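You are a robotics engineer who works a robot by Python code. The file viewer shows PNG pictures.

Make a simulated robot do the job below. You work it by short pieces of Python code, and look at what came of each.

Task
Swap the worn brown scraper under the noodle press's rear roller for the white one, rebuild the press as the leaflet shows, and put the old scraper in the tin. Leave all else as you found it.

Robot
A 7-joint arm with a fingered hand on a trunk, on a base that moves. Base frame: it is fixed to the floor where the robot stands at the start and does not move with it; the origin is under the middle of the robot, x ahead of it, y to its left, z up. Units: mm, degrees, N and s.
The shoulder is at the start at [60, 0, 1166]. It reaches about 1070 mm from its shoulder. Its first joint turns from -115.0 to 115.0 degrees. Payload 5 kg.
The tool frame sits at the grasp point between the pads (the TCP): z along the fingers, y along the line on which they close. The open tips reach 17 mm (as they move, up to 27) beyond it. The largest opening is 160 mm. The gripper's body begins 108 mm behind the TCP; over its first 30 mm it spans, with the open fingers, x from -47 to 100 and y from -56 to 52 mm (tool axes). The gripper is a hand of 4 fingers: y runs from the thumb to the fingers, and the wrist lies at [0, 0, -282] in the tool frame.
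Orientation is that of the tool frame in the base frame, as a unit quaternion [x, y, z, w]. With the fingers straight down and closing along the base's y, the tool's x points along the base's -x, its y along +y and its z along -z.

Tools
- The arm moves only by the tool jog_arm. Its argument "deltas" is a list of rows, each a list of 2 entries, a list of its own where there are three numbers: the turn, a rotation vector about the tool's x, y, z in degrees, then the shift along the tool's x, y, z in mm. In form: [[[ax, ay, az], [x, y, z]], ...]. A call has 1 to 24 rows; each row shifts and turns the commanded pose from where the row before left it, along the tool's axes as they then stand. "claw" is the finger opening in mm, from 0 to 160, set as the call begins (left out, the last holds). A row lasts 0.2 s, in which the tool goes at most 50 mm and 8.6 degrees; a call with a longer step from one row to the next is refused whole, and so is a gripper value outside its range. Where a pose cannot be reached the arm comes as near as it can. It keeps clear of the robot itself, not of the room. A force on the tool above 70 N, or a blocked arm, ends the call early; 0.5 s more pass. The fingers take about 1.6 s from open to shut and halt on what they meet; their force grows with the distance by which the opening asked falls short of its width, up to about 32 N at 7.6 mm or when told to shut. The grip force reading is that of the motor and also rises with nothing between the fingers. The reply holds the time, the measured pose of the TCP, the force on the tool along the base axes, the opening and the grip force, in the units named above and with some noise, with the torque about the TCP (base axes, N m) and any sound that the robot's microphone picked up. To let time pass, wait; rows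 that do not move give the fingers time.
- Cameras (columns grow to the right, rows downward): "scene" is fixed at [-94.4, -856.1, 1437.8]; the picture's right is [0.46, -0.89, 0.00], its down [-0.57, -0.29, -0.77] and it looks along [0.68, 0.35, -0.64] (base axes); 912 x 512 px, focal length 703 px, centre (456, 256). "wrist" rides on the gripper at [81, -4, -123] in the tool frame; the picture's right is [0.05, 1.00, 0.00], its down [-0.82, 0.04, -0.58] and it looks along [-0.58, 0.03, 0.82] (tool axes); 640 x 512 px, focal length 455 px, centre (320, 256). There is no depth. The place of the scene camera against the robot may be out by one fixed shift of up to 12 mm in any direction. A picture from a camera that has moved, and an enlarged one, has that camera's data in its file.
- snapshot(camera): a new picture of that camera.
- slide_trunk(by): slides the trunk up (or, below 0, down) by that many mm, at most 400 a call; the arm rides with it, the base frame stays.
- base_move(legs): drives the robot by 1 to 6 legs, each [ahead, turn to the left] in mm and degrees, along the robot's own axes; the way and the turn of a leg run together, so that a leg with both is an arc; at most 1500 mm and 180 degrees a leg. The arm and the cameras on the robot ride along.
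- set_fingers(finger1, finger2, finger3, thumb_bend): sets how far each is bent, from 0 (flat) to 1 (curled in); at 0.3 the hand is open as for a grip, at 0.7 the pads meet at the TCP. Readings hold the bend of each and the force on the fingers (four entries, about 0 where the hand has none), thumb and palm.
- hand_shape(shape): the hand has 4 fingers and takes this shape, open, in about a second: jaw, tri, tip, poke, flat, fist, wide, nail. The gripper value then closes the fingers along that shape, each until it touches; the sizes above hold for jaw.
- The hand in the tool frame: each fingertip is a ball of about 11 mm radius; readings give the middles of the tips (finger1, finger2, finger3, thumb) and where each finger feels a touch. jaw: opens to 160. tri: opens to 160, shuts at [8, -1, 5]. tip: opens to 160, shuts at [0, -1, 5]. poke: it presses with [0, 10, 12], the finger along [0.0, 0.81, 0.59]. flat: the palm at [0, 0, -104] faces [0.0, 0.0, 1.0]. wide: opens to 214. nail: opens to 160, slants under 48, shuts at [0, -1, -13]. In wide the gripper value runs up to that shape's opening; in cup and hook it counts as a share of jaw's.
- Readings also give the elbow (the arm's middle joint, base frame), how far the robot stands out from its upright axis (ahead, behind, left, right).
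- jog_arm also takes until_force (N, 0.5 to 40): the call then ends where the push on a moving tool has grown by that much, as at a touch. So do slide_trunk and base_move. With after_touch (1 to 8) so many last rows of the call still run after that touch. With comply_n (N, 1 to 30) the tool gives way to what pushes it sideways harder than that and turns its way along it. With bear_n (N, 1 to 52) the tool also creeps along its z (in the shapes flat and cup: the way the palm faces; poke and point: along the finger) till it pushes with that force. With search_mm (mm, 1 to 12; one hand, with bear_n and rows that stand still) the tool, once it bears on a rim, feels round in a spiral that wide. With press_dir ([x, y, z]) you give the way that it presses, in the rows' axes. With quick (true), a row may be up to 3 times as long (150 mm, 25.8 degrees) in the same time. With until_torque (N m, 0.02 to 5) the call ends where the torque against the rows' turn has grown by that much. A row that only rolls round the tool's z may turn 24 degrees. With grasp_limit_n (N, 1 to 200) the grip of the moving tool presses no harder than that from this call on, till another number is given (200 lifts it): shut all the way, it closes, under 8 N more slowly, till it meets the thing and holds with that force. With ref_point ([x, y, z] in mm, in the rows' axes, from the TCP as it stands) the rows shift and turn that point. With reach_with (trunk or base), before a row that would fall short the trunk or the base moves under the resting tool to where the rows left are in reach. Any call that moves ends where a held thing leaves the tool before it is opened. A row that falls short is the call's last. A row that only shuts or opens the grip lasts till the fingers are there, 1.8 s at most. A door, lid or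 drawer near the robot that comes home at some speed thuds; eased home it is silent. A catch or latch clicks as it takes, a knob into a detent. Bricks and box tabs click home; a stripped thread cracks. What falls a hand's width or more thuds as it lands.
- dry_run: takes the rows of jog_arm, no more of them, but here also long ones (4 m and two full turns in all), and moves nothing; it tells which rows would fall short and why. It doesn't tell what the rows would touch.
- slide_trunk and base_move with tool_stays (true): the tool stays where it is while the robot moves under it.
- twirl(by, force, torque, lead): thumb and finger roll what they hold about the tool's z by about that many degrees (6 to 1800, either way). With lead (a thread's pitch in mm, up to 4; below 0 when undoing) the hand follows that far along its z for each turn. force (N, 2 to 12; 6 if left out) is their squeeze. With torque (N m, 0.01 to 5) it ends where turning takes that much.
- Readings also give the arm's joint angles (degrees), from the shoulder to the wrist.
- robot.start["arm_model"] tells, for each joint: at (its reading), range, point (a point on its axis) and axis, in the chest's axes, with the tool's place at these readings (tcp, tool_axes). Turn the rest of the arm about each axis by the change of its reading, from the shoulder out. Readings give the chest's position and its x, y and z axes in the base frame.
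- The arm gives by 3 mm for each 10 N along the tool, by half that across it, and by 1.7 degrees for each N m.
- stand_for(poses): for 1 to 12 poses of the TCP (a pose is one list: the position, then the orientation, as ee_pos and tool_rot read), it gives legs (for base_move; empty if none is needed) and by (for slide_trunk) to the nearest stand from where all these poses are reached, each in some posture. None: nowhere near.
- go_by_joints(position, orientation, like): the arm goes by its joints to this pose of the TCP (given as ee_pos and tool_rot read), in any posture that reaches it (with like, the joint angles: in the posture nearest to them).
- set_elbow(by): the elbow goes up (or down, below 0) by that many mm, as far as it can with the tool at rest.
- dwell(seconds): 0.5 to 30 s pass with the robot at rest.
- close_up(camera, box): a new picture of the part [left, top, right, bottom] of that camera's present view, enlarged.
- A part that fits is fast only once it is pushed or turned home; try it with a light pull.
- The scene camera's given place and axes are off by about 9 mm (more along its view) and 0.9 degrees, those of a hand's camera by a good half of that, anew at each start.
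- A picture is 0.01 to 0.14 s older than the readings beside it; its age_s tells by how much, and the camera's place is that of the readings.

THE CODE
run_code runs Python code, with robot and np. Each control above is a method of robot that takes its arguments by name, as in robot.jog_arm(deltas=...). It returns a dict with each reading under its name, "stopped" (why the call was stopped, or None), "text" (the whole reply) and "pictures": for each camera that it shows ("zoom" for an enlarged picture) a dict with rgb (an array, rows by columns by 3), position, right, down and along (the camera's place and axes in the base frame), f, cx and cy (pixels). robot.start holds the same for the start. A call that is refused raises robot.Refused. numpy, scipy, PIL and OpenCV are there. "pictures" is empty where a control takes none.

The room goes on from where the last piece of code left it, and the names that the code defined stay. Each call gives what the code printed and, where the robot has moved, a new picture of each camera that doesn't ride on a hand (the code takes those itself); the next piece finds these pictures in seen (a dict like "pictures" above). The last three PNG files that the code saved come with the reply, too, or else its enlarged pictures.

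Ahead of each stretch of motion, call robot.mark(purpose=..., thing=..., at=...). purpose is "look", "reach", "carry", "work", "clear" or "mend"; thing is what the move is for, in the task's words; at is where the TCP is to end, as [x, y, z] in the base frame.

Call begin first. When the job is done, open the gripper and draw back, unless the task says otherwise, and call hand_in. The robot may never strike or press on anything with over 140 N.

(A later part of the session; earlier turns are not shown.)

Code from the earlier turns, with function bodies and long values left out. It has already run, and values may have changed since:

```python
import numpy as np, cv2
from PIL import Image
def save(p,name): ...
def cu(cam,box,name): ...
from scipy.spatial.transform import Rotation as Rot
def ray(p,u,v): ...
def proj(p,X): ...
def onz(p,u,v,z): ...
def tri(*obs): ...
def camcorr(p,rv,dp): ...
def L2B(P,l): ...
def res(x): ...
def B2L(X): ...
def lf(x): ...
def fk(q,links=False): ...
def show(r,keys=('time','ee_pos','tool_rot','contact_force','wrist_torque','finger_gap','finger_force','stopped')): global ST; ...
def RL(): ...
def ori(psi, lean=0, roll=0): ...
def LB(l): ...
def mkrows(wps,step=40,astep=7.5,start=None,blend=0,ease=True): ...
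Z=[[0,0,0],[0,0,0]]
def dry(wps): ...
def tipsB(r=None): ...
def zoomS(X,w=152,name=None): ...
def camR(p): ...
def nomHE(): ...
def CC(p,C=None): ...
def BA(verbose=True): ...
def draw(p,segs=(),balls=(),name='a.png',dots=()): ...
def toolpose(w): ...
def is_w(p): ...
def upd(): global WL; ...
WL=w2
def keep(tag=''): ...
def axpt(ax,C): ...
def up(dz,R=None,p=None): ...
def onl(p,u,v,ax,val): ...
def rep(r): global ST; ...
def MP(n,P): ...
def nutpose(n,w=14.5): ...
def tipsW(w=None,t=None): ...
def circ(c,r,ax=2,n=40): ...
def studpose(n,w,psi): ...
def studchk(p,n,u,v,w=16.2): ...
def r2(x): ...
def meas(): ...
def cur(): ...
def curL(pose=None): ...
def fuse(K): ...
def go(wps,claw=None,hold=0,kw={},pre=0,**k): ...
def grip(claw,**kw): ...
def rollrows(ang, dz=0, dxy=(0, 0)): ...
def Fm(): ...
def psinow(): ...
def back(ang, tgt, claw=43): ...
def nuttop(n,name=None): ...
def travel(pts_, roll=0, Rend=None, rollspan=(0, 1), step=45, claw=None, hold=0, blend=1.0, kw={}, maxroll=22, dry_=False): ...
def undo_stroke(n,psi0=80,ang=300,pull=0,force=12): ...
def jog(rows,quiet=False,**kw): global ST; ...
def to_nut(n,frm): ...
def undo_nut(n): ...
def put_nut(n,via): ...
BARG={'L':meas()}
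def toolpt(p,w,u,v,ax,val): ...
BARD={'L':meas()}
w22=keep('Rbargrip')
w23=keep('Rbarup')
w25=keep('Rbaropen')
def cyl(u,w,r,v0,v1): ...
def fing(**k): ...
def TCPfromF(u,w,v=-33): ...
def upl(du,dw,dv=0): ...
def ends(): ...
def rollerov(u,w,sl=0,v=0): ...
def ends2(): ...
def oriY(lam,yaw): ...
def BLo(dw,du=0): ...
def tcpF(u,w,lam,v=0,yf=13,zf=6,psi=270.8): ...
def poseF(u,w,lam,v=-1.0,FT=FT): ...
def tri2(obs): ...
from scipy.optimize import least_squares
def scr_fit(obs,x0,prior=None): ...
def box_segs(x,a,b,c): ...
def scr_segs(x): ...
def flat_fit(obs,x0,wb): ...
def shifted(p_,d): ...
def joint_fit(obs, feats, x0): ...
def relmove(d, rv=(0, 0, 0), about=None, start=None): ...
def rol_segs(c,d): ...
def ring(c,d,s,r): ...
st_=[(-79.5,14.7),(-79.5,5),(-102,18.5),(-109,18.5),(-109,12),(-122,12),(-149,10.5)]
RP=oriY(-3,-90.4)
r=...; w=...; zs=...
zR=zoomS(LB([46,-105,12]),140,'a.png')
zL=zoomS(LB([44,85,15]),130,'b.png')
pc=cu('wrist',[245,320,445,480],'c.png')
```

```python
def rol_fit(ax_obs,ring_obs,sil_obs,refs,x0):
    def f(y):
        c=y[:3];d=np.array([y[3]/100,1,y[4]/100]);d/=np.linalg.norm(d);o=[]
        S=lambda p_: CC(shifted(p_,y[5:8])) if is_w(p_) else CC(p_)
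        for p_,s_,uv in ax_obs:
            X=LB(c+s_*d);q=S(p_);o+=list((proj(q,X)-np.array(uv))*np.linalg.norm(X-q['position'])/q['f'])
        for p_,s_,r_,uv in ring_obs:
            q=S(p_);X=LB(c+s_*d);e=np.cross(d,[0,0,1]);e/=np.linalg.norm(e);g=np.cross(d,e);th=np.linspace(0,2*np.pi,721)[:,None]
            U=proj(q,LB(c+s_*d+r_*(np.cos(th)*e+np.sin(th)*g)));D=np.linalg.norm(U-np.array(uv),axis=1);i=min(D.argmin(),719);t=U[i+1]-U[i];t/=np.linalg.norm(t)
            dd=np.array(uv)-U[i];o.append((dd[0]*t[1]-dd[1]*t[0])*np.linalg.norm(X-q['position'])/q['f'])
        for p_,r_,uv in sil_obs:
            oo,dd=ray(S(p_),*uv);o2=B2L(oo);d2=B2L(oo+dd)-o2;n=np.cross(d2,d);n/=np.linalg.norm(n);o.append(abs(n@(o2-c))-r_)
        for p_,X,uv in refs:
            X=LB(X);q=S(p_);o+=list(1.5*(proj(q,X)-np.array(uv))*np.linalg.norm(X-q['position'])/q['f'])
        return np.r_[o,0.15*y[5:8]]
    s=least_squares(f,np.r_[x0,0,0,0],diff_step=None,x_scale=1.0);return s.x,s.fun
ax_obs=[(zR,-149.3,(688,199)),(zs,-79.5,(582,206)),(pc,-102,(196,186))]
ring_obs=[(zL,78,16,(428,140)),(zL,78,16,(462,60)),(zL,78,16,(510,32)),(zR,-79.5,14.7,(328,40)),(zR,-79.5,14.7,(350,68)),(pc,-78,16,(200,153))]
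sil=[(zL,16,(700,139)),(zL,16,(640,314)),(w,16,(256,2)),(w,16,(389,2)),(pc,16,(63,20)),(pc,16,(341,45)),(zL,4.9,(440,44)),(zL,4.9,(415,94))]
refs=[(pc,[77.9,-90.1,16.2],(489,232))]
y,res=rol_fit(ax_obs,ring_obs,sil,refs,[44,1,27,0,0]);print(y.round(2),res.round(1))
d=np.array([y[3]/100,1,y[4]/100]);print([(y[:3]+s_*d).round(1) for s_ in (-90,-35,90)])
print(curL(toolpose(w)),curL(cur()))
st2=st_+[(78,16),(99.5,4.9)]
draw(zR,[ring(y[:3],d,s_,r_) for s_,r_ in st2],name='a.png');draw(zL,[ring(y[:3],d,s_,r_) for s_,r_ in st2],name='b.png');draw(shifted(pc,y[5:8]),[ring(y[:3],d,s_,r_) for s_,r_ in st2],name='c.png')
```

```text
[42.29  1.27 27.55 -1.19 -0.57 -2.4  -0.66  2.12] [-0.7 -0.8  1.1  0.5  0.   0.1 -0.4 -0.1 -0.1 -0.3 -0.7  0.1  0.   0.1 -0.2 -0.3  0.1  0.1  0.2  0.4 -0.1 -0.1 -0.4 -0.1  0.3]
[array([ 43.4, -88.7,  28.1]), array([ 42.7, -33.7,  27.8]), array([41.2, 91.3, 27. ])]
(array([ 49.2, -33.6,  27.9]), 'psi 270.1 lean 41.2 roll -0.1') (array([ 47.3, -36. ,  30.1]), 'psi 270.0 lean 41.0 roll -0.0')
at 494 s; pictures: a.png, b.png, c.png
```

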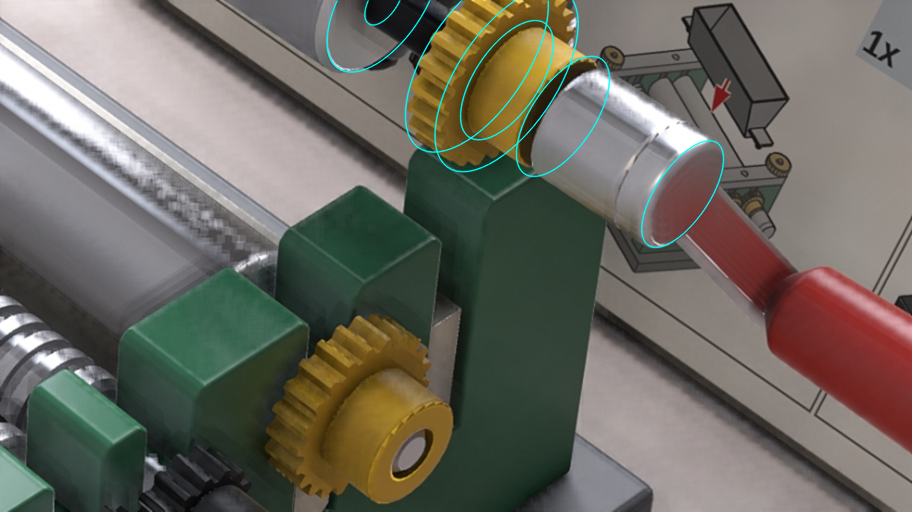

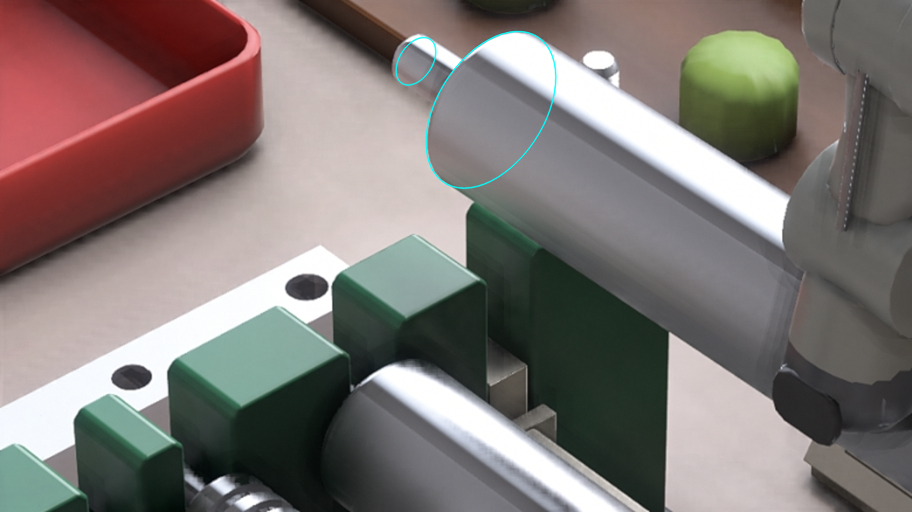

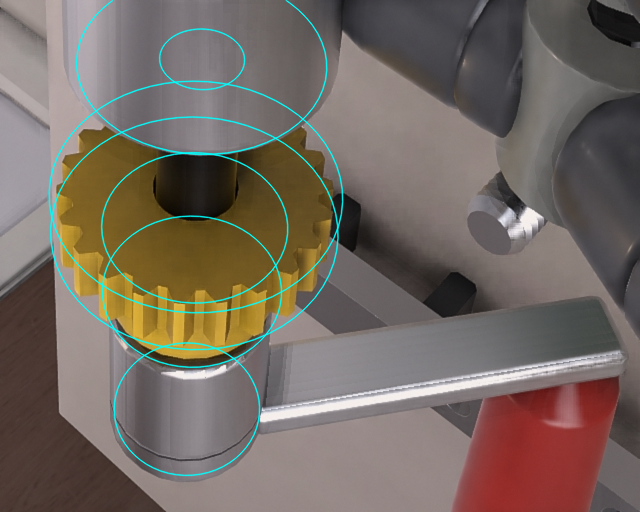

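```python
r=go([relmove([3.8,-1.0,-19],(0.35,0,-0.8),[-4,35,-2])],step=7,hold=3)
w=WL;zR=zoomS(LB([46,-100,8]),140);zL=zoomS(LB([44,85,5]),130);pc=cu('wrist',[245,320,445,480],'c.png')
cg=np.array([46.2,0.2,8.6]);dg=np.array([0,1,0])
draw(zR,[ring(cg,dg,s_,r_) for s_,r_ in st2],name='a.png');draw(zL,[ring(cg,dg,s_,r_) for s_,r_ in st2],name='b.png');save(pc,'c.png')
```

```text
t 495.2 [ 50.1 -36.1   9.4] psi 269.5 lean 41.0 roll 0.8 Fm [-0.  -0.1 -5.2] T [ 0.   -0.01  0.02] gap 27.2 gf 31.9 ff [10.1, 11.3, 9.6, 0.1, 27.7, 0.1] q [2, 73, -8, 45, -51, 124, -66] ['touch: [[30.1, 14.1, 6.1], [0.5, 14.0, 5.5], [-30.2, 14.6, 5.8], [0.3, -16.9, 2.9]]']
at 495 s; pictures: scene, a.png, b.png, c.png
```

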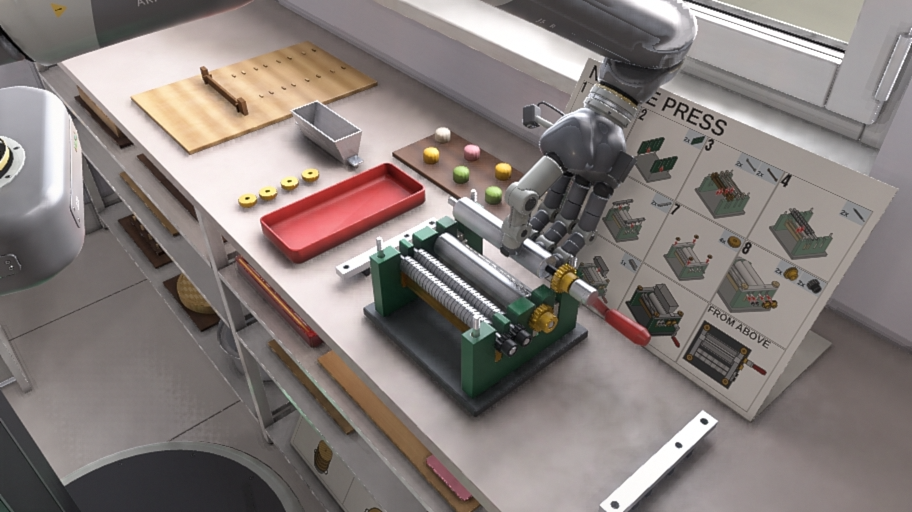

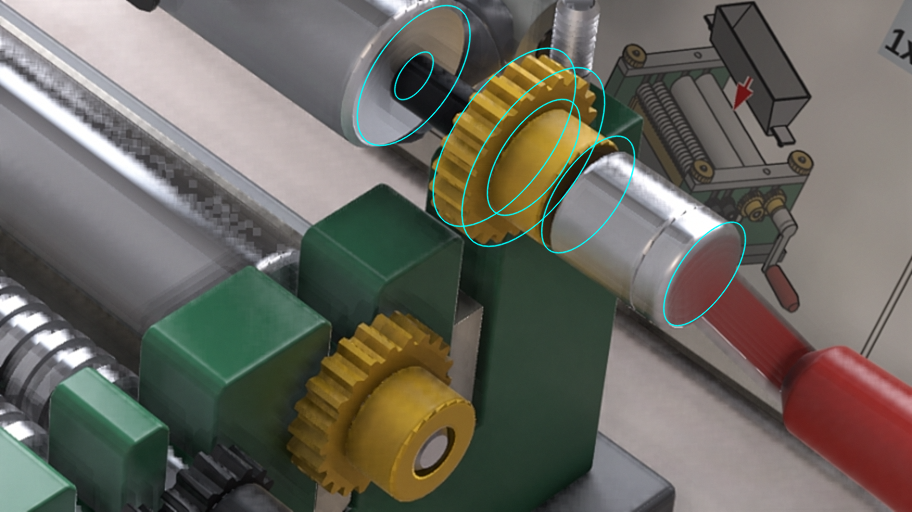

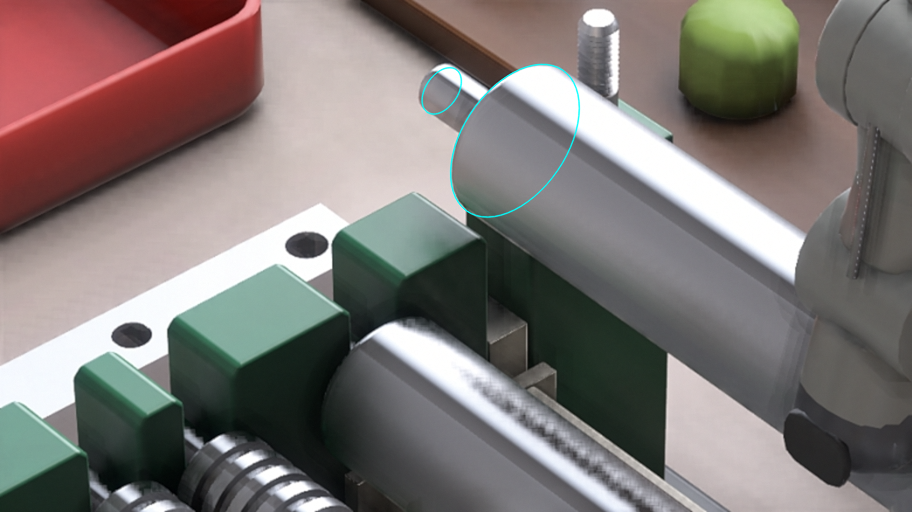

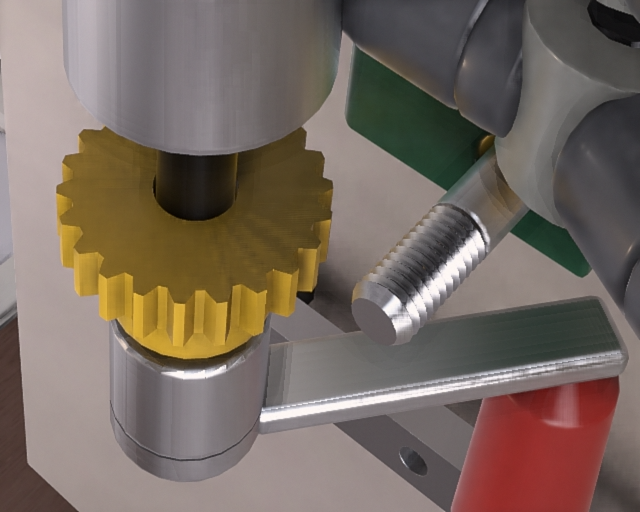

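```python
ax_obs=[(zR,-149.3,(704,275)),(zR,-79.5,(411,76)),(pc,-102,(196,186))]
ring_obs=[(zL,78,16,(451,175)),(zL,78,16,(482,93)),(zL,78,16,(538,64)),(pc,-78,16,(200,153))]
sil=[(zL,16,(700,164)),(zL,16,(640,326)),(w,16,(256,2)),(w,16,(389,2)),(pc,16,(63,20)),(pc,16,(341,45))]
refs=[(pc,[77.9,-90.1,16.2],(375,321))]
y,res=rol_fit(ax_obs,ring_obs,sil,refs,[46,0,9,0,0]);print(y.round(2),res.round(1))
d=np.array([y[3]/100,1,y[4]/100]);print([(y[:3]+s_*d).round(1) for s_ in (-90,-35,90)])
print('plate outer edge',[onl(shifted(pc,y[5:8]),a,b,2,-12).round(1) for a,b in [(352,130),(430,180),(583,276)]])
```

```text
[46.08  0.44  8.7   0.34  0.07 -1.33 -0.01  1.28] [-0.3  0.1  0.  -0.1  0.1  0.2 -0.2  0.3 -0.3  0.1 -0.5 -0.9 -0.3 -0.4 -0.  -0.1 -0.2 -0.3 -0.2 -0.   0.2]
[array([ 45.8, -89.6,   8.6]), array([ 46. , -34.6,   8.7]), array([46.4, 90.4,  8.8])]
plate outer edge [array([  54.4, -100.8,  -12. ]), array([  66.8, -100.7,  -12. ]), array([  88.8, -100. ,  -12. ])]
at 495 s; pictures: none, as the robot has not moved
```

```python
r=go([relmove([0,-0.5,-3.5]),relmove([0,-0.5,-15])],step=2.5,ease=False,kw=dict(until_force=4))
if not r['stopped']:
    r=go([relmove([0,0,-18])],step=3.5,ease=False,kw=dict(until_force=4))
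print(r['fingertips'],r.get('touch'))
w=WL;zR=zoomS(LB([46,-100,-12]),140);zL=zoomS(LB([44,85,-15]),130);save(w,'c.png')
p_,R_=meas();cg=np.array([46.2,-0.1,B2L(p_)[2]-0.7]);print(cg)
draw(zR,[ring(cg,dg,s_,r_) for s_,r_ in st2],name='a.png');draw(zL,[ring(cg,dg,s_,r_) for s_,r_ in st2],name='b.png')
```

```text
t 496.9 [ 50.  -36.9  -4.7] psi 269.3 lean 41.0 roll 0.8 F [-0.2  0.1 -5.5] T [-0.03  0.03  0.  ] gap 27.2 gf 31.9 ff [10.1, 11.3, 9.6, 0.0, 27.6, 0.1] q [2, 75, -8, 44, -51, 123, -65] ['touch: [[29.6, 13.8, 6.2], [0.1, 14.5, 5.7], [-29.9, 14.5, 5.6], [-0.5, -16.8, 3.6]]']
t 498.6 [ 49.5 -35.6 -23.8] psi 269.3 lean 41.0 roll 0.8 F [ 1.6  0.  -4.3] T [-0.05  0.04  0.02] gap 27.0 gf 32.2 ff [9.9, 11.6, 9.4, 0.1, 27.3, 0.0] q [3, 77, -7, 43, -50, 122, -64] ['touch: [[29.8, 13.5, 6.1], [0.1, 13.8, 6.7], [-30.2, 14.9, 6.4], [-0.6, -16.7, 3.1]]']
[[30.8, 21.5, 5.8], [0.0, 21.8, 5.9], [-30.1, 22.5, 6.5], [0.3, -25.1, 2.8]] [[29.8, 13.5, 6.1], [0.1, 13.8, 6.7], [-30.2, 14.9, 6.4], [-0.6, -16.7, 3.1]]
[ 46.2   -0.1  -24.54]
at 499 s; pictures: scene, c.png, a.png, b.png
```

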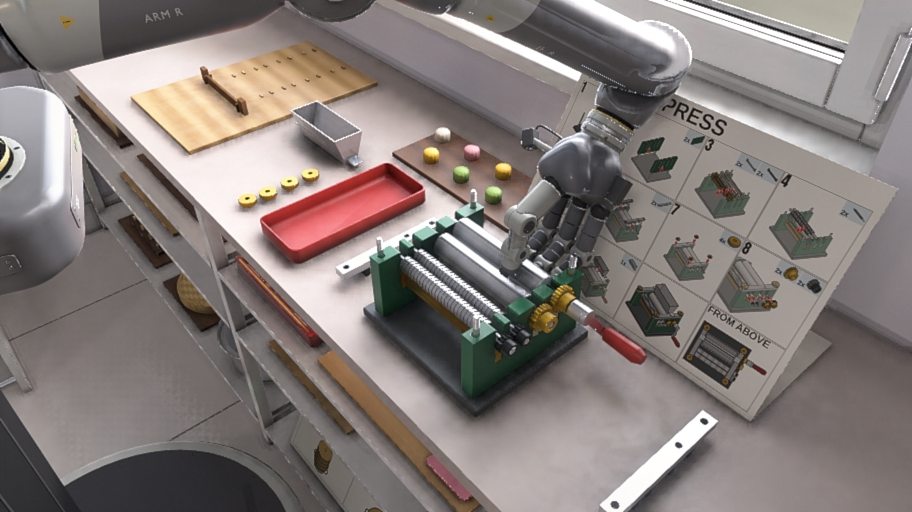

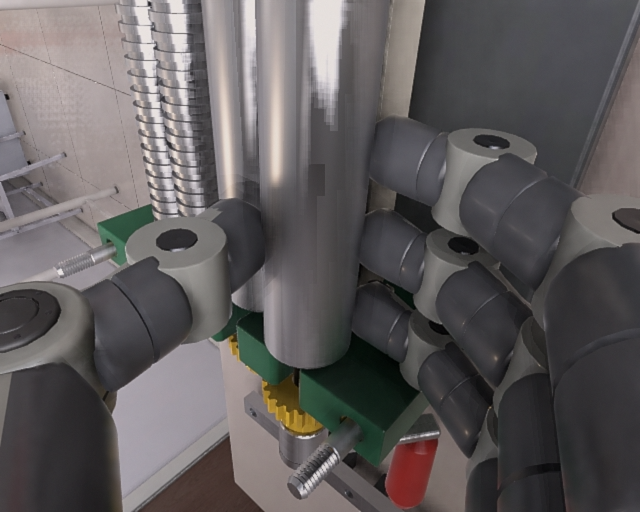

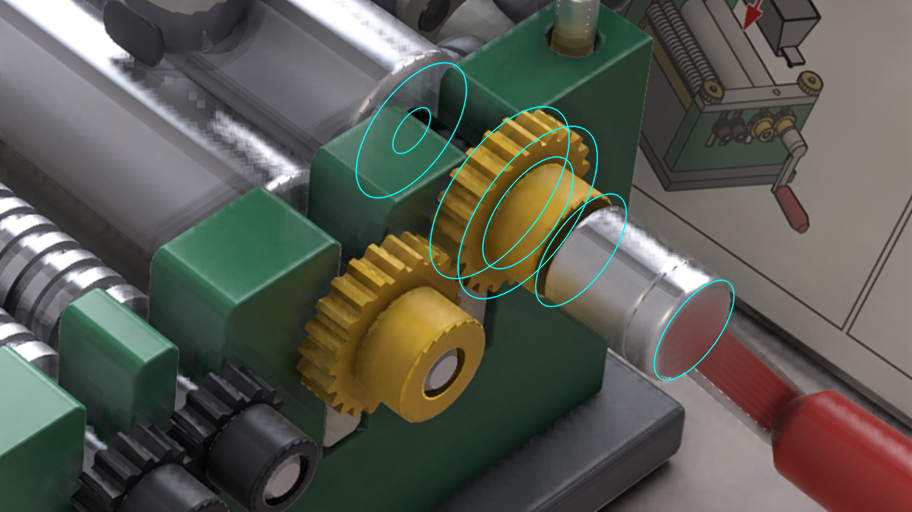

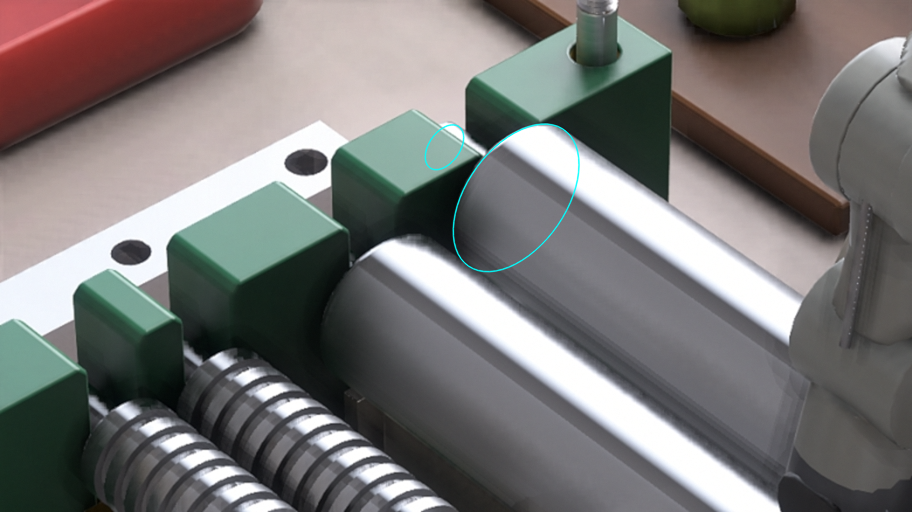

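```python
r=grip(46)
print(r['fingertips'],r.get('touch'))
w=robot.snapshot(camera='wrist')['pictures']['wrist'];zR=zoomS(LB([46,-100,-25]),140);zL=zoomS(LB([44,85,-22]),130);save(w,'c.png')
cg=np.array([46.2,-0.1,-34.3])
draw(zR,[ring(cg,dg,s_,r_) for s_,r_ in st2],name='a.png');draw(zL,[ring(cg,dg,s_,r_) for s_,r_ in st2],name='b.png')
```

```text
t 500.1 [ 50.9 -36.1 -22.2] psi 269.3 lean 41.0 roll 0.8 Fm [ 0.9 -0.  -2.3] T [ 0.02  0.02 -0.02] gap 47.3 gf 0.1 ff [0.0, 0.0, 0.0, 0.1, 0.0, 0.1] q [3, 77, -7, 43, -50, 122, -64] []
[[29.9, 33.8, 5.9], [0.3, 34.5, 6.3], [-30.3, 34.0, 5.8], [-0.6, -35.8, 3.7]] None
at 500 s; pictures: scene, c.png, a.png, b.png
```

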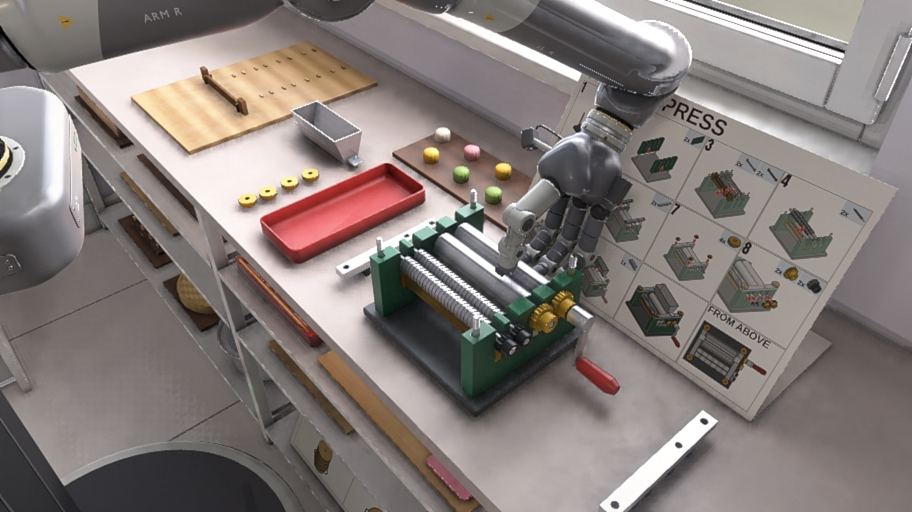

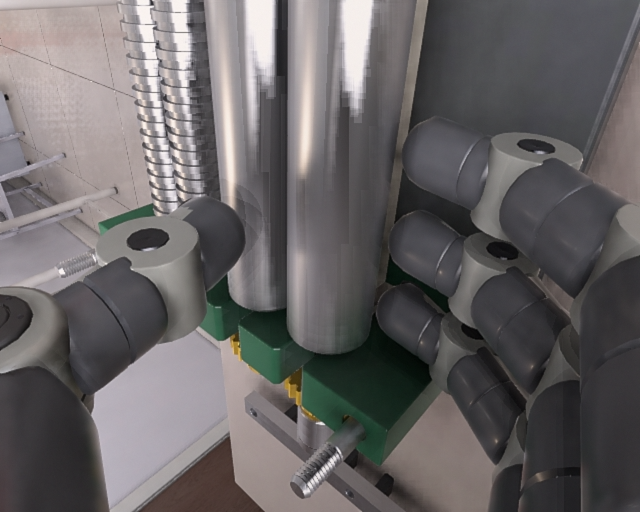

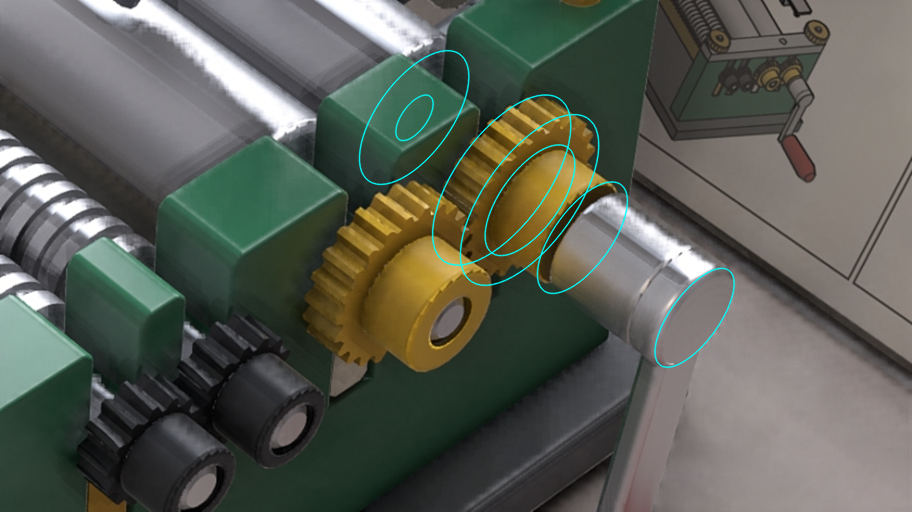

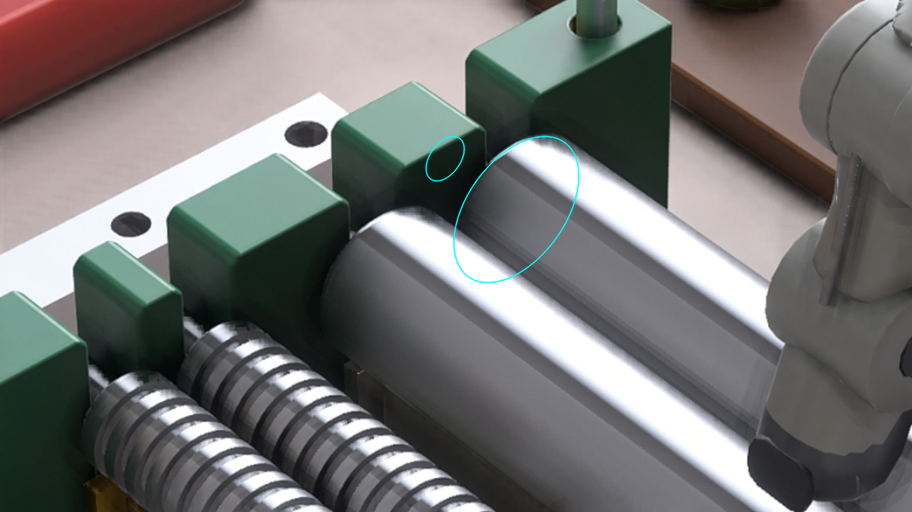

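```python
print(curL(BARG['R']),curL(BARD['R']),curL(BARG['L']),curL(BARD['L']))
robot.mark(purpose='clear',thing='rear roller',at=LB([62,-40,30]).round(1).tolist())
p,R=cur()
r=go([relmove([9,0,10])+(10,),(LB([64,-37,22]),oriY(36,-2),22)],ease=False)
robot.mark(purpose='reach',thing='right bar',at=LB([-3,-301,-93]).round(1).tolist())
RB=ori(180.3)
wps=[(LB([58,-70,68]),oriY(22,-20),40),(LB([20,-220,60]),oriY(5,-65),48),(LB([-3,-301,-10]),RB,45),(LB([-3,-301,-66]),RB,30)]
r=go(wps,claw=40,blend=0.8,hold=2,astep=8.3)
def bar_segs(c,yaw=0,pitch=0,roll=0):
    x_=np.r_[c,roll,pitch,yaw];Rm=Rot.from_rotvec(np.radians(x_[3:]));th=np.linspace(0,2*np.pi,40)
    S=box_segs(x_,(-90,90),(-10,10),(-12,0))
    for a,r_ in ((-77.9,4.75),(77.9,4.75),(30,3.75)): S.append(LB(Rm.apply(np.c_[a+r_*np.cos(th),r_*np.sin(th),0*th])+c))
    return S
w=WL;draw(w,bar_segs(np.array([1,-300.5,-95]),0.4),name='a.png');save(w22,'b.png');save(w25,'c.png')
```

```text
(array([ -4. , -90.8,   2.4]), 'psi 179.9 lean -0.0 roll 0.1') (array([  -2.7, -301.3,  -92.8]), 'psi 180.0 lean -0.1 roll 0.1') (array([-5.1, 91.1,  0. ]), 'psi 359.9 lean 0.1 roll 0.1') (array([ -3.9, 187.9, -95.3]), 'psi 359.9 lean 0.0 roll 0.1')
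t 501.2 [ 63.2 -36.   21.9] psi 268.5 lean 36.2 roll 1.1 F [-0.4  0.3  0.2] T [-0.01  0.03  0.01] gap 47.2 gf 0.0 ff [0.0, 0.0, 0.1, 0.0, 0.0, 0.0] q [3, 70, -6, 48, -47, 119, -61] []
t 504.6 [  -4. -301.  -69.] psi 180.6 lean 0.1 roll 0.2 Fm [ 0.2  0.3 -0.1] T [ 0.01  0.01 -0.01] gap 39.2 gf 0.2 ff [0.0, 0.1, 0.1, 0.0, 0.0, 0.1] q [26, 68, -15, 60, 0, 64, 13] []
at 505 s; pictures: scene, a.png, b.png, c.png
```

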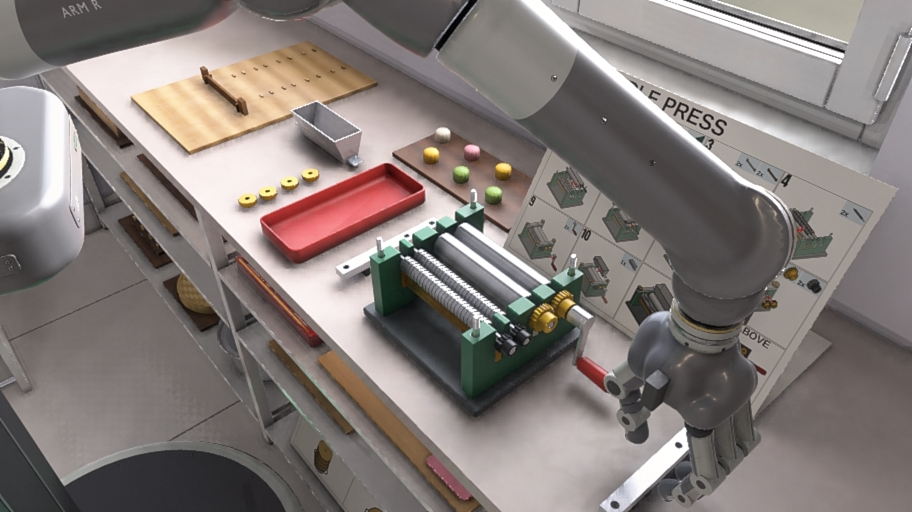

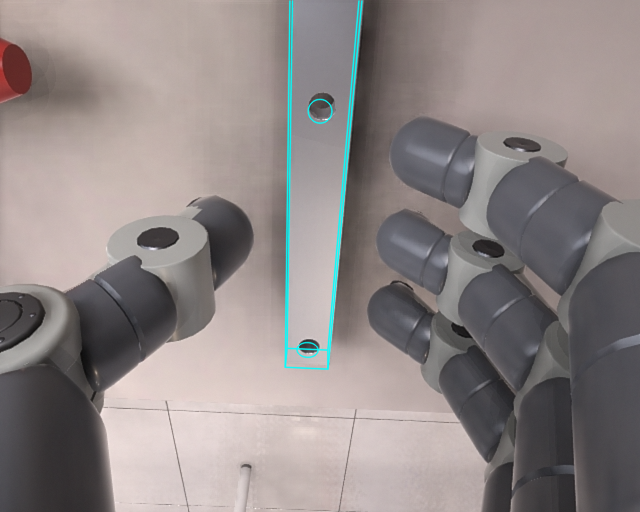

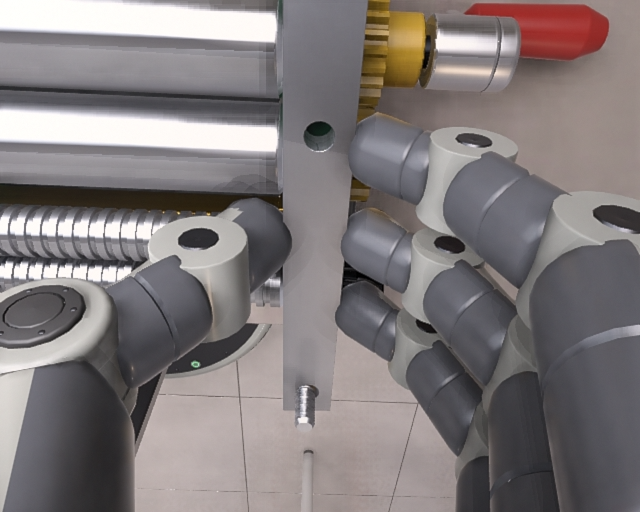

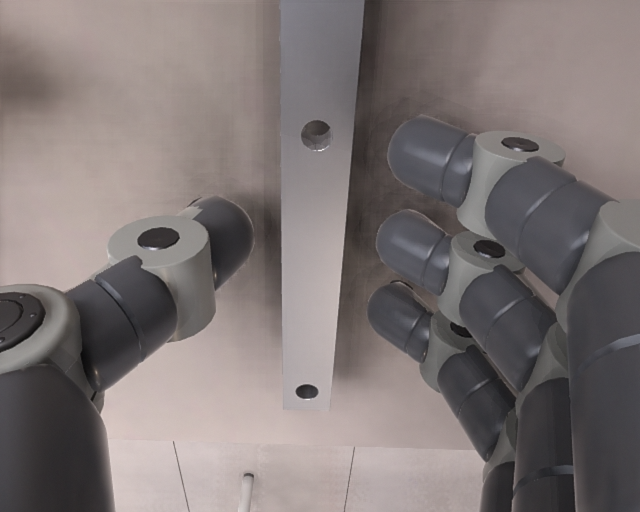

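```python
r=go([(LB([-2.8,-301.2,-92.8]),RB)],step=10,ease=False,hold=1)
r=grip(0,grasp_limit_n=18)
if min(r['finger forces'][4],10)<9: r=jog([Z,Z],claw=0)
print(r['fingertips'],r.get('touch'));wg=WL
robot.mark(purpose='carry',thing='right bar',at=LB([-4,-90.8,2.4]).round(1).tolist())
r=travel([(-3,-301,-50,20),(-3,-285,40,45),(-4,-160,60,45),(-4,-90.8,55,30),(-4,-90.8,37,10)],Rend=ori(180),hold=3)
w=WL
Image.fromarray(np.hstack([np.asarray(wg['rgb']),np.asarray(w['rgb'])]).astype(np.uint8)).save('a.png')
zF=zoomS(LB([-78,-90,22]),100,'b.png');zB=zoomS(LB([78,-90,22]),100,'c.png')
```

```text
t 505.6 [  -2.8 -300.8  -92.8] psi 180.6 lean 0.0 roll 0.2 F [-0.6 -0.   0.1] T [ 0.01  0.02 -0.01] gap 39.2 gf 0.1 ff [0.0, 0.0, 0.0, 0.0, 0.1, 0.0] q [26, 70, -15, 58, 0, 63, 14] []
t 507.1 [  -2.8 -300.8  -93.2] psi 180.6 lean 0.1 roll 0.2 Fm [-0.1 -0.1  0.1] T [-0.02 -0.01 -0.01] gap 15.8 gf 18.2 ff [3.8, 3.1, 2.6, 0.0, 9.5, 0.1] q [26, 70, -15, 58, 0, 63, 14] ['touch: [[29.1, 8.2, 5.6], [-0.1, 8.6, 6.0], [-30.6, 10.0, 5.7], [0.2, -11.0, 3.8]]']
[[30.1, 16.2, 5.7], [0.0, 16.7, 6.0], [-30.0, 17.8, 6.1], [0.2, -21.2, 4.1]] [[29.1, 8.2, 5.6], [-0.1, 8.6, 6.0], [-30.6, 10.0, 5.7], [0.2, -11.0, 3.8]]
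t 510.5 [ -3.9 -90.   37.6] psi 180.0 lean 0.1 roll 0.1 Fm [ 0.1  0.3 -1. ] T [-0.02 -0.03  0.  ] gap 15.3 gf 18.4 ff [6.2, 5.9, 5.4, 0.1, 17.4, 0.0] q [7, 39, -16, 100, 1, 51, 29] ['touch: [[30.7, 8.2, 6.6], [0.1, 8.2, 6.3], [-31.2, 9.8, 6.2], [0.4, -10.8, 3.9]]']
at 511 s; pictures: scene, a.png, b.png, c.png
```

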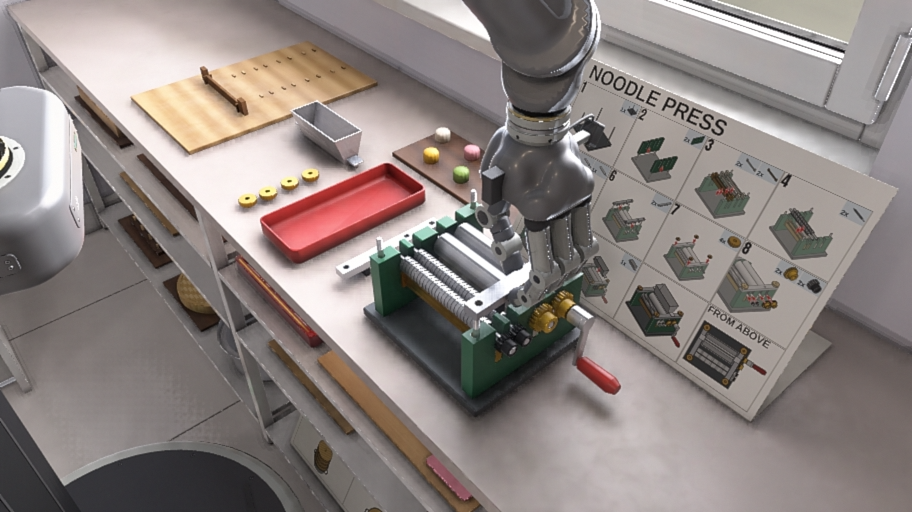

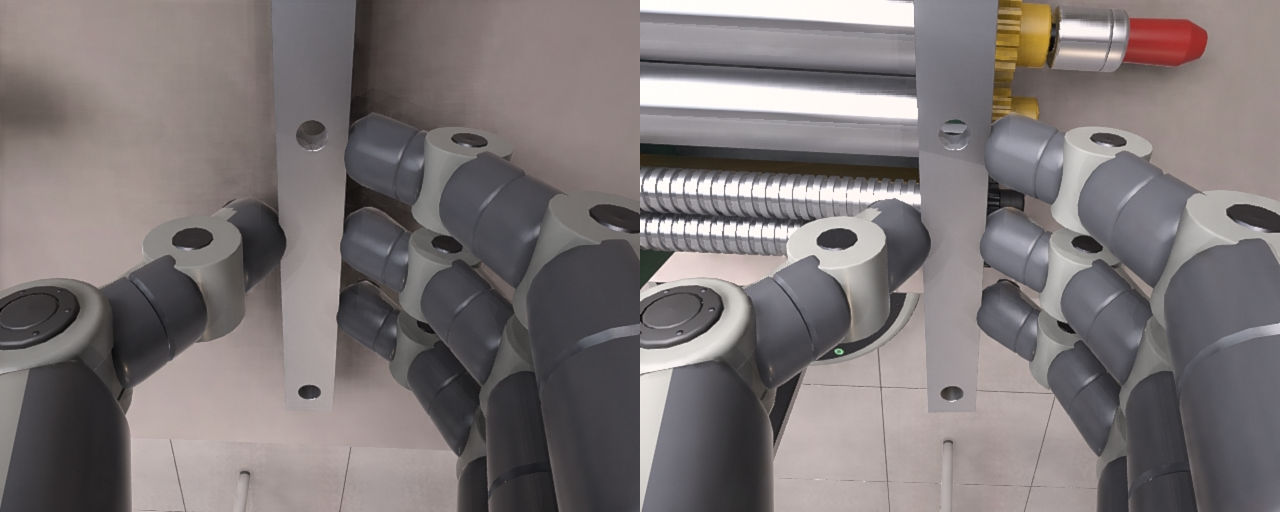

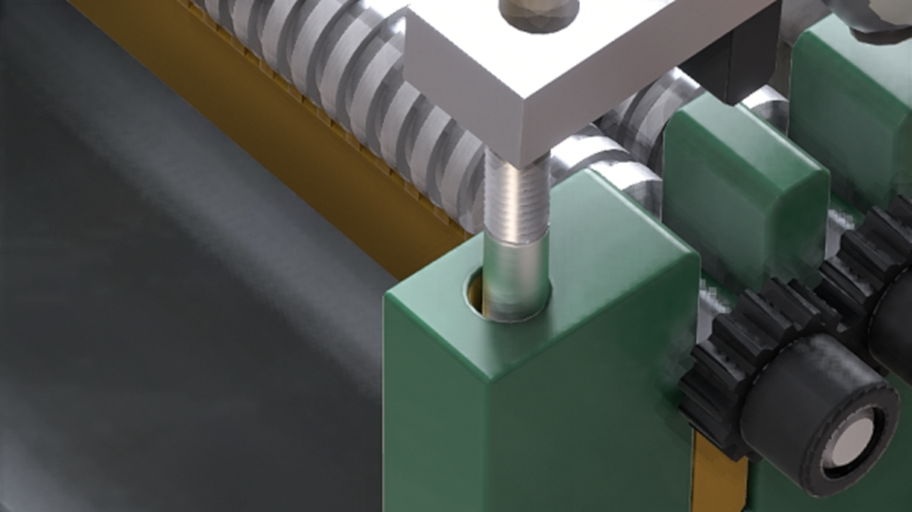

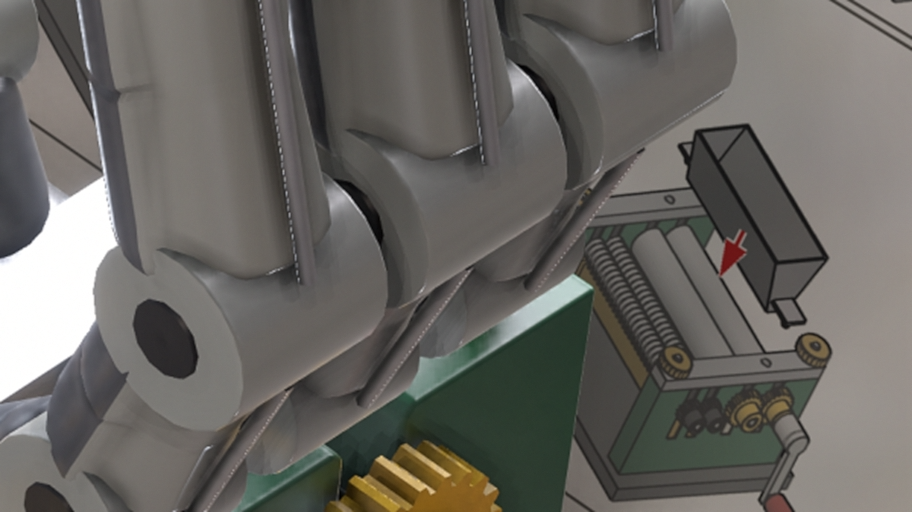

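```python
print(curL(toolpose(w22)),curL(toolpose(w23)),curL(toolpose(w)),curL(cur()))
Image.fromarray(np.hstack([np.asarray(w23['rgb']),np.asarray(w['rgb'])]).astype(np.uint8)).save('a.png')
pc=cu('wrist',[260,345,360,425],'b.png');pd=cu('wrist',[265,95,365,175],'c.png')
zF=zoomS(LB([-70,-90,33]),100)
```

```text
(array([ -4. , -90.8,   2.7]), 'psi 179.8 lean -0.0 roll 0.1') (array([ -2.2, -91.8,  38.5]), 'psi 179.9 lean -0.2 roll 0.1') (array([ -3.6, -90.8,  36.9]), 'psi 180.0 lean 0.1 roll 0.2') (array([ -4. , -90.6,  37.2]), 'psi 180.0 lean 0.0 roll 0.0')
at 511 s; pictures: a.png, b.png, c.png
```

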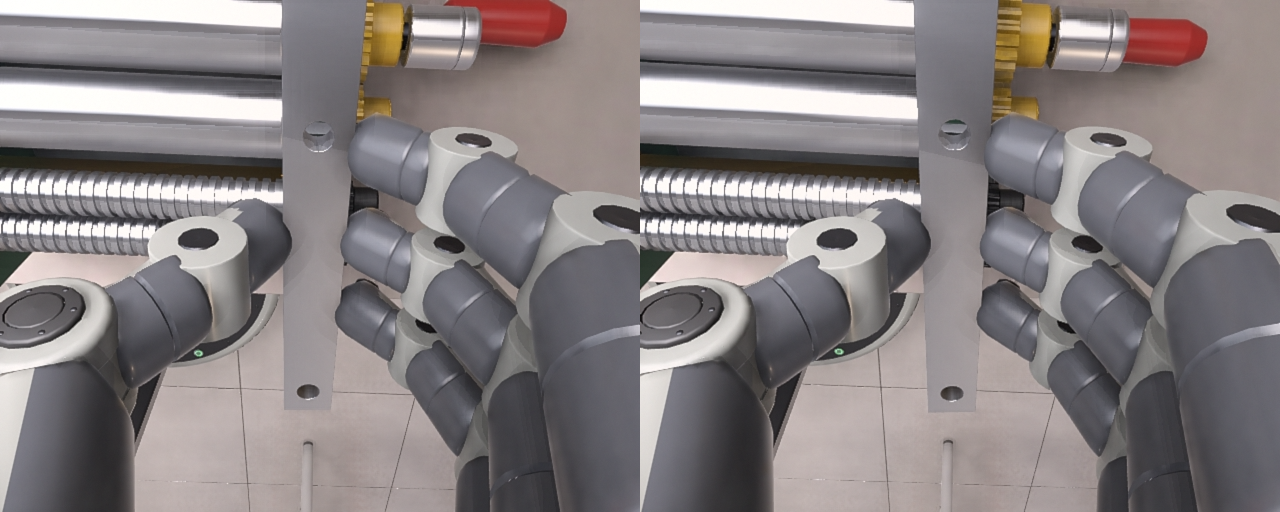

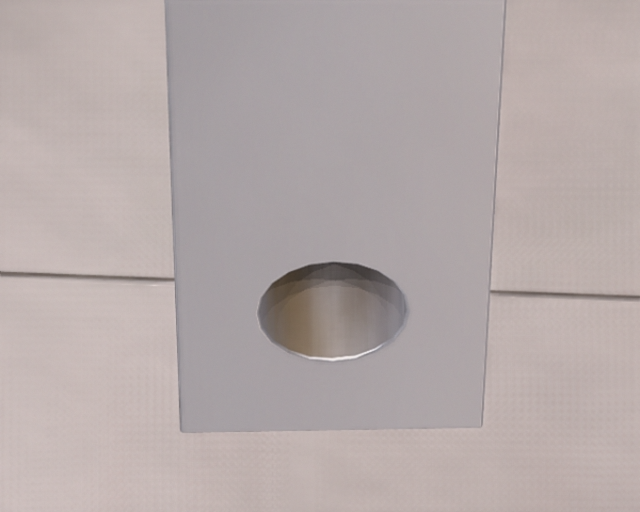

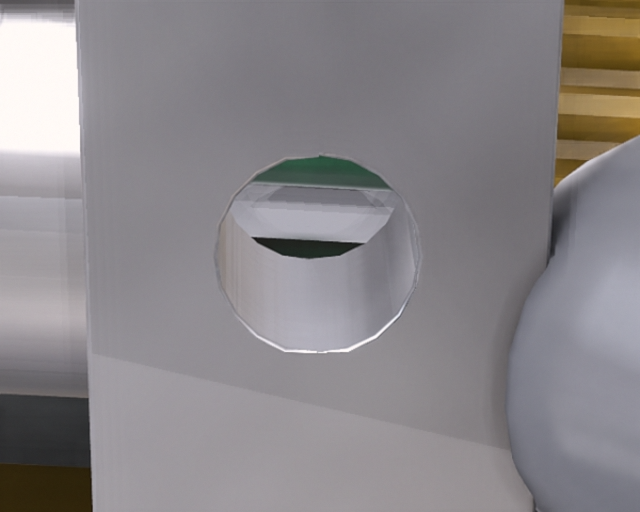

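```python
zF0=zoomS(LB([-78,-90,22]),100)
print([onl(zF0,524,99,2,35).round(1),onl(zF0,407,5,2,35).round(1),onl(zF0,521,168,2,23).round(1)])
draw(zF,bar_segs(np.array([0,-90.1,35]))+[circ([-77.9,-90.1,-12],4),circ([-77.9,-90.1,2],4)],name='a.png')
# in-hand
for nm,pic,pts_ in (('now',w,[(311.9,393.7),(314.8,134.7)]),('w22',w22,[(307,392),(318.5,135.5)])):
    print(nm,[toolpt(pic,pic,a,b,2,2.3).round(1) for a,b in pts_])
print([toolpt(pc,w,a,b,2,2.3).round(1) for a,b in [(332,311),(181,432),(482,427)]],[toolpt(pd,w,a,b,2,2.3).round(1) for a,b in [(319,254),(85,254),(552,230)]])
# world features seen by the wrist camera
for nm,pic,pts_ in (('now',w,[(483,38),(384.5,199),(398,107)]),('w23',w23,[(474,37),(378,198),(391,107)]),('w22',w22,[(520,53)])):
    print(nm,[onl(pic,a,b,2,-34).round(1) for a,b in pts_])
```

```text
[array([ -87.2, -101.1,   35. ]), array([-87.1, -80.5,  35. ]), array([ -86.9, -100.5,   23. ])]
now [array([-74.2,   1.3,   2.3]), array([35.4, -2.3,  2.3])]
w22 [array([-73.3,  -0.8,   2.3]), array([35.3, -1.3,  2.3])]
[array([-74.2,   1.3,   2.3]), array([-87.2,  -8.3,   2.3]), array([-85.5,  11.7,   2.3])] [array([35.4, -2.3,  2.3]), array([ 34.9, -12.3,   2.3]), array([37. ,  7.6,  2.3])]
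now [array([  48. , -150.5,  -34. ]), array([ -22.3, -122.2,  -34. ]), array([  20.5, -122.1,  -34. ])]
w23 [array([  49.5, -148.8,  -34. ]), array([ -21.1, -120.4,  -34. ]), array([  21.4, -120.7,  -34. ])]
w22 [array([  48.8, -152.5,  -34. ])]
at 511 s; pictures: a.png
```

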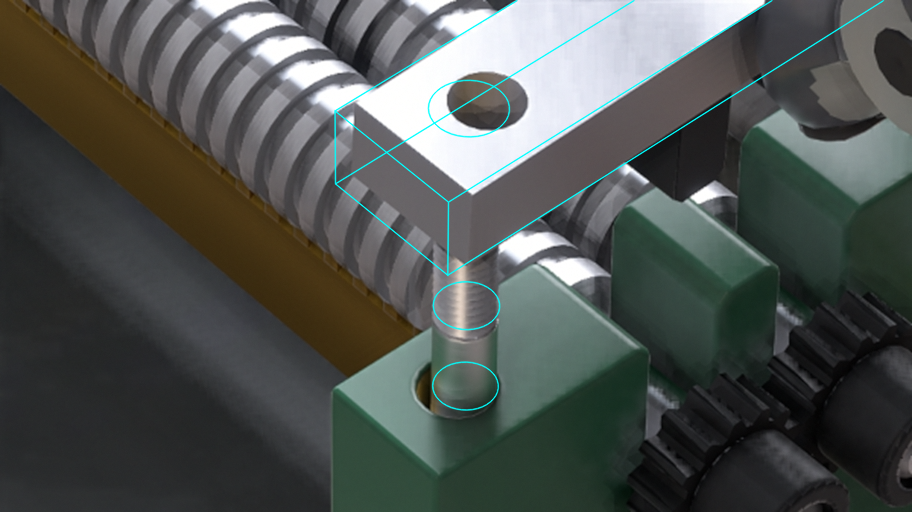

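```python
r=go([relmove([-1.1,-0.7,-4],(0,0,-1.75),[4,0,0])],step=2.5,ease=False)
r=go([relmove([0,0,-10])],step=2.5,ease=False,kw=dict(until_force=3))
if not r['stopped']:
    r=go([relmove([0,0,-23])],step=4.5,ease=False,kw=dict(until_force=4))
w=WL;save(w,'a.png');zF=zoomS(LB([-60,-90,0]),130,'b.png')
```

```text
t 511.2 [ -4.7 -91.7  33.6] psi 178.2 lean 0.2 roll 0.1 F [-0.1 -0.2 -1.5] T [-0.01 -0.01  0.02] gap 15.3 gf 18.2 ff [6.2, 6.1, 5.5, 0.0, 17.5, 0.1] q [7, 39, -16, 99, 1, 51, 30] ['touch: [[29.7, 7.9, 5.5], [0.2, 9.8, 6.0], [-30.9, 9.8, 6.1], [0.6, -11.1, 4.2]]']
t 512.3 [ -4.9 -90.8  23. ] psi 178.2 lean 0.0 roll 0.1 F [ 1.1 -1.4 -0.8] T [-0.03 -0.01 -0.04] gap 14.8 gf 18.3 ff [6.9, 5.8, 5.0, 0.0, 17.1, 0.1] q [7, 40, -16, 100, 2, 49, 31] ['touch: [[29.8, 8.4, 6.9], [-0.2, 8.6, 6.5], [-30.9, 9.2, 5.1], [0.8, -11.2, 3.5]]']
t 513.8 [ -5.3 -91.7  11.6] psi 178.2 lean 0.0 roll 0.1 F [-3.5 -0.3  0. ] T [-0.   -0.08 -0.01] gap 14.7 gf 18.0 ff [7.0, 5.7, 4.9, 0.0, 18.0, 0.0] q [8, 41, -16, 100, 3, 48, 31] ['touch: [[30.7, 7.9, 6.2], [0.6, 9.2, 6.3], [-31.0, 9.4, 6.1], [0.3, -11.3, 4.5]]', "stopped in row 5: the force on the tool changed by as much as was asked; the commanded pose now lies on the row's line, as far along as the tool got"]
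at 514 s; pictures: scene, a.png, b.png
```

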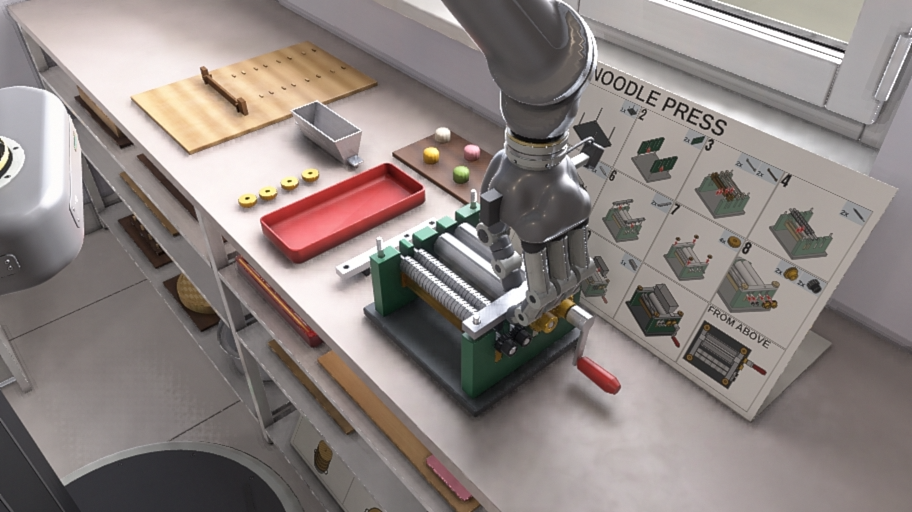

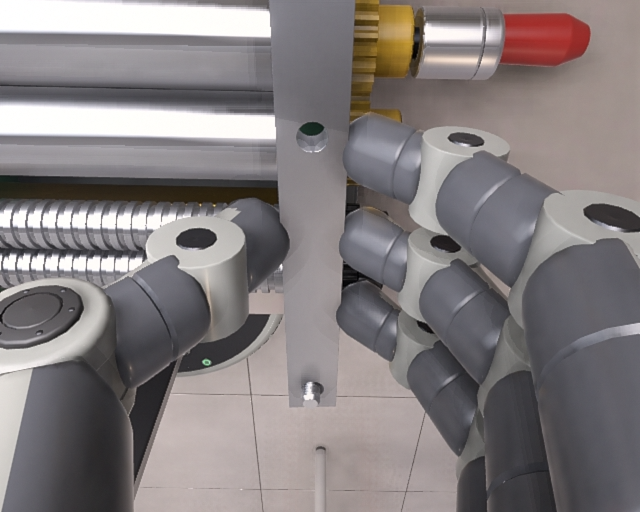

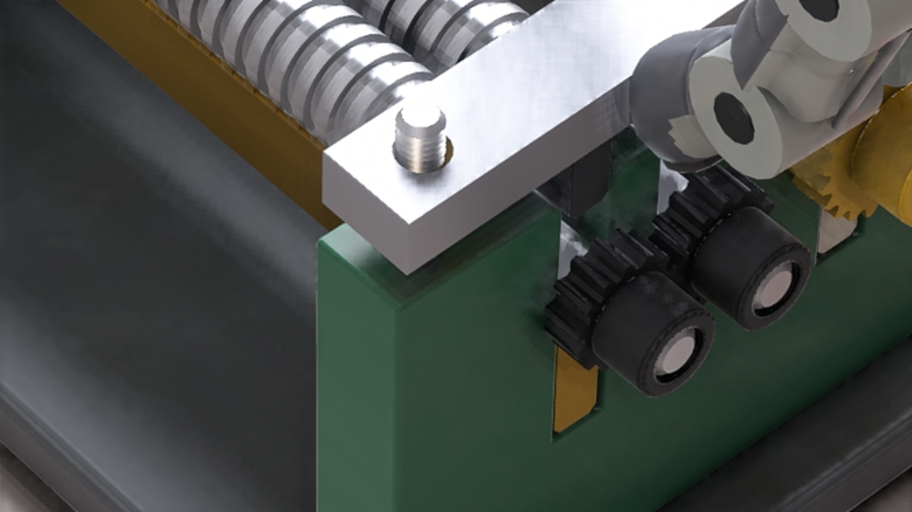

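```python
r=go([relmove([-0.8,0,-2]),relmove([-0.8,0,-12.5])],step=3,ease=False,kw=dict(until_force=7))
w=WL;save(w,'a.png');zF=zoomS(LB([-60,-90,0]),130,'b.png');zB=zoomS(LB([70,-90,-10]),130,'c.png')
```

```text
t 515.3 [ -5.7 -92.1   5.6] psi 178.2 lean -0.2 roll 0.1 F [ 0.6 -0.5 -1.1] T [ 0.02 -0.04 -0.02] gap 14.3 gf 17.5 ff [6.5, 5.8, 5.5, 0.0, 17.7, 0.0] q [8, 42, -15, 100, 4, 47, 30] ['touch: [[30.7, 8.6, 7.3], [1.1, 9.1, 5.5], [-31.4, 9.8, 6.4], [-0.1, -10.1, 4.4]]', "stopped in row 5: the force on the tool changed by as much as was asked; the commanded pose now lies on the row's line, as far along as the tool got"]
at 515 s; pictures: scene, a.png, b.png, c.png
```

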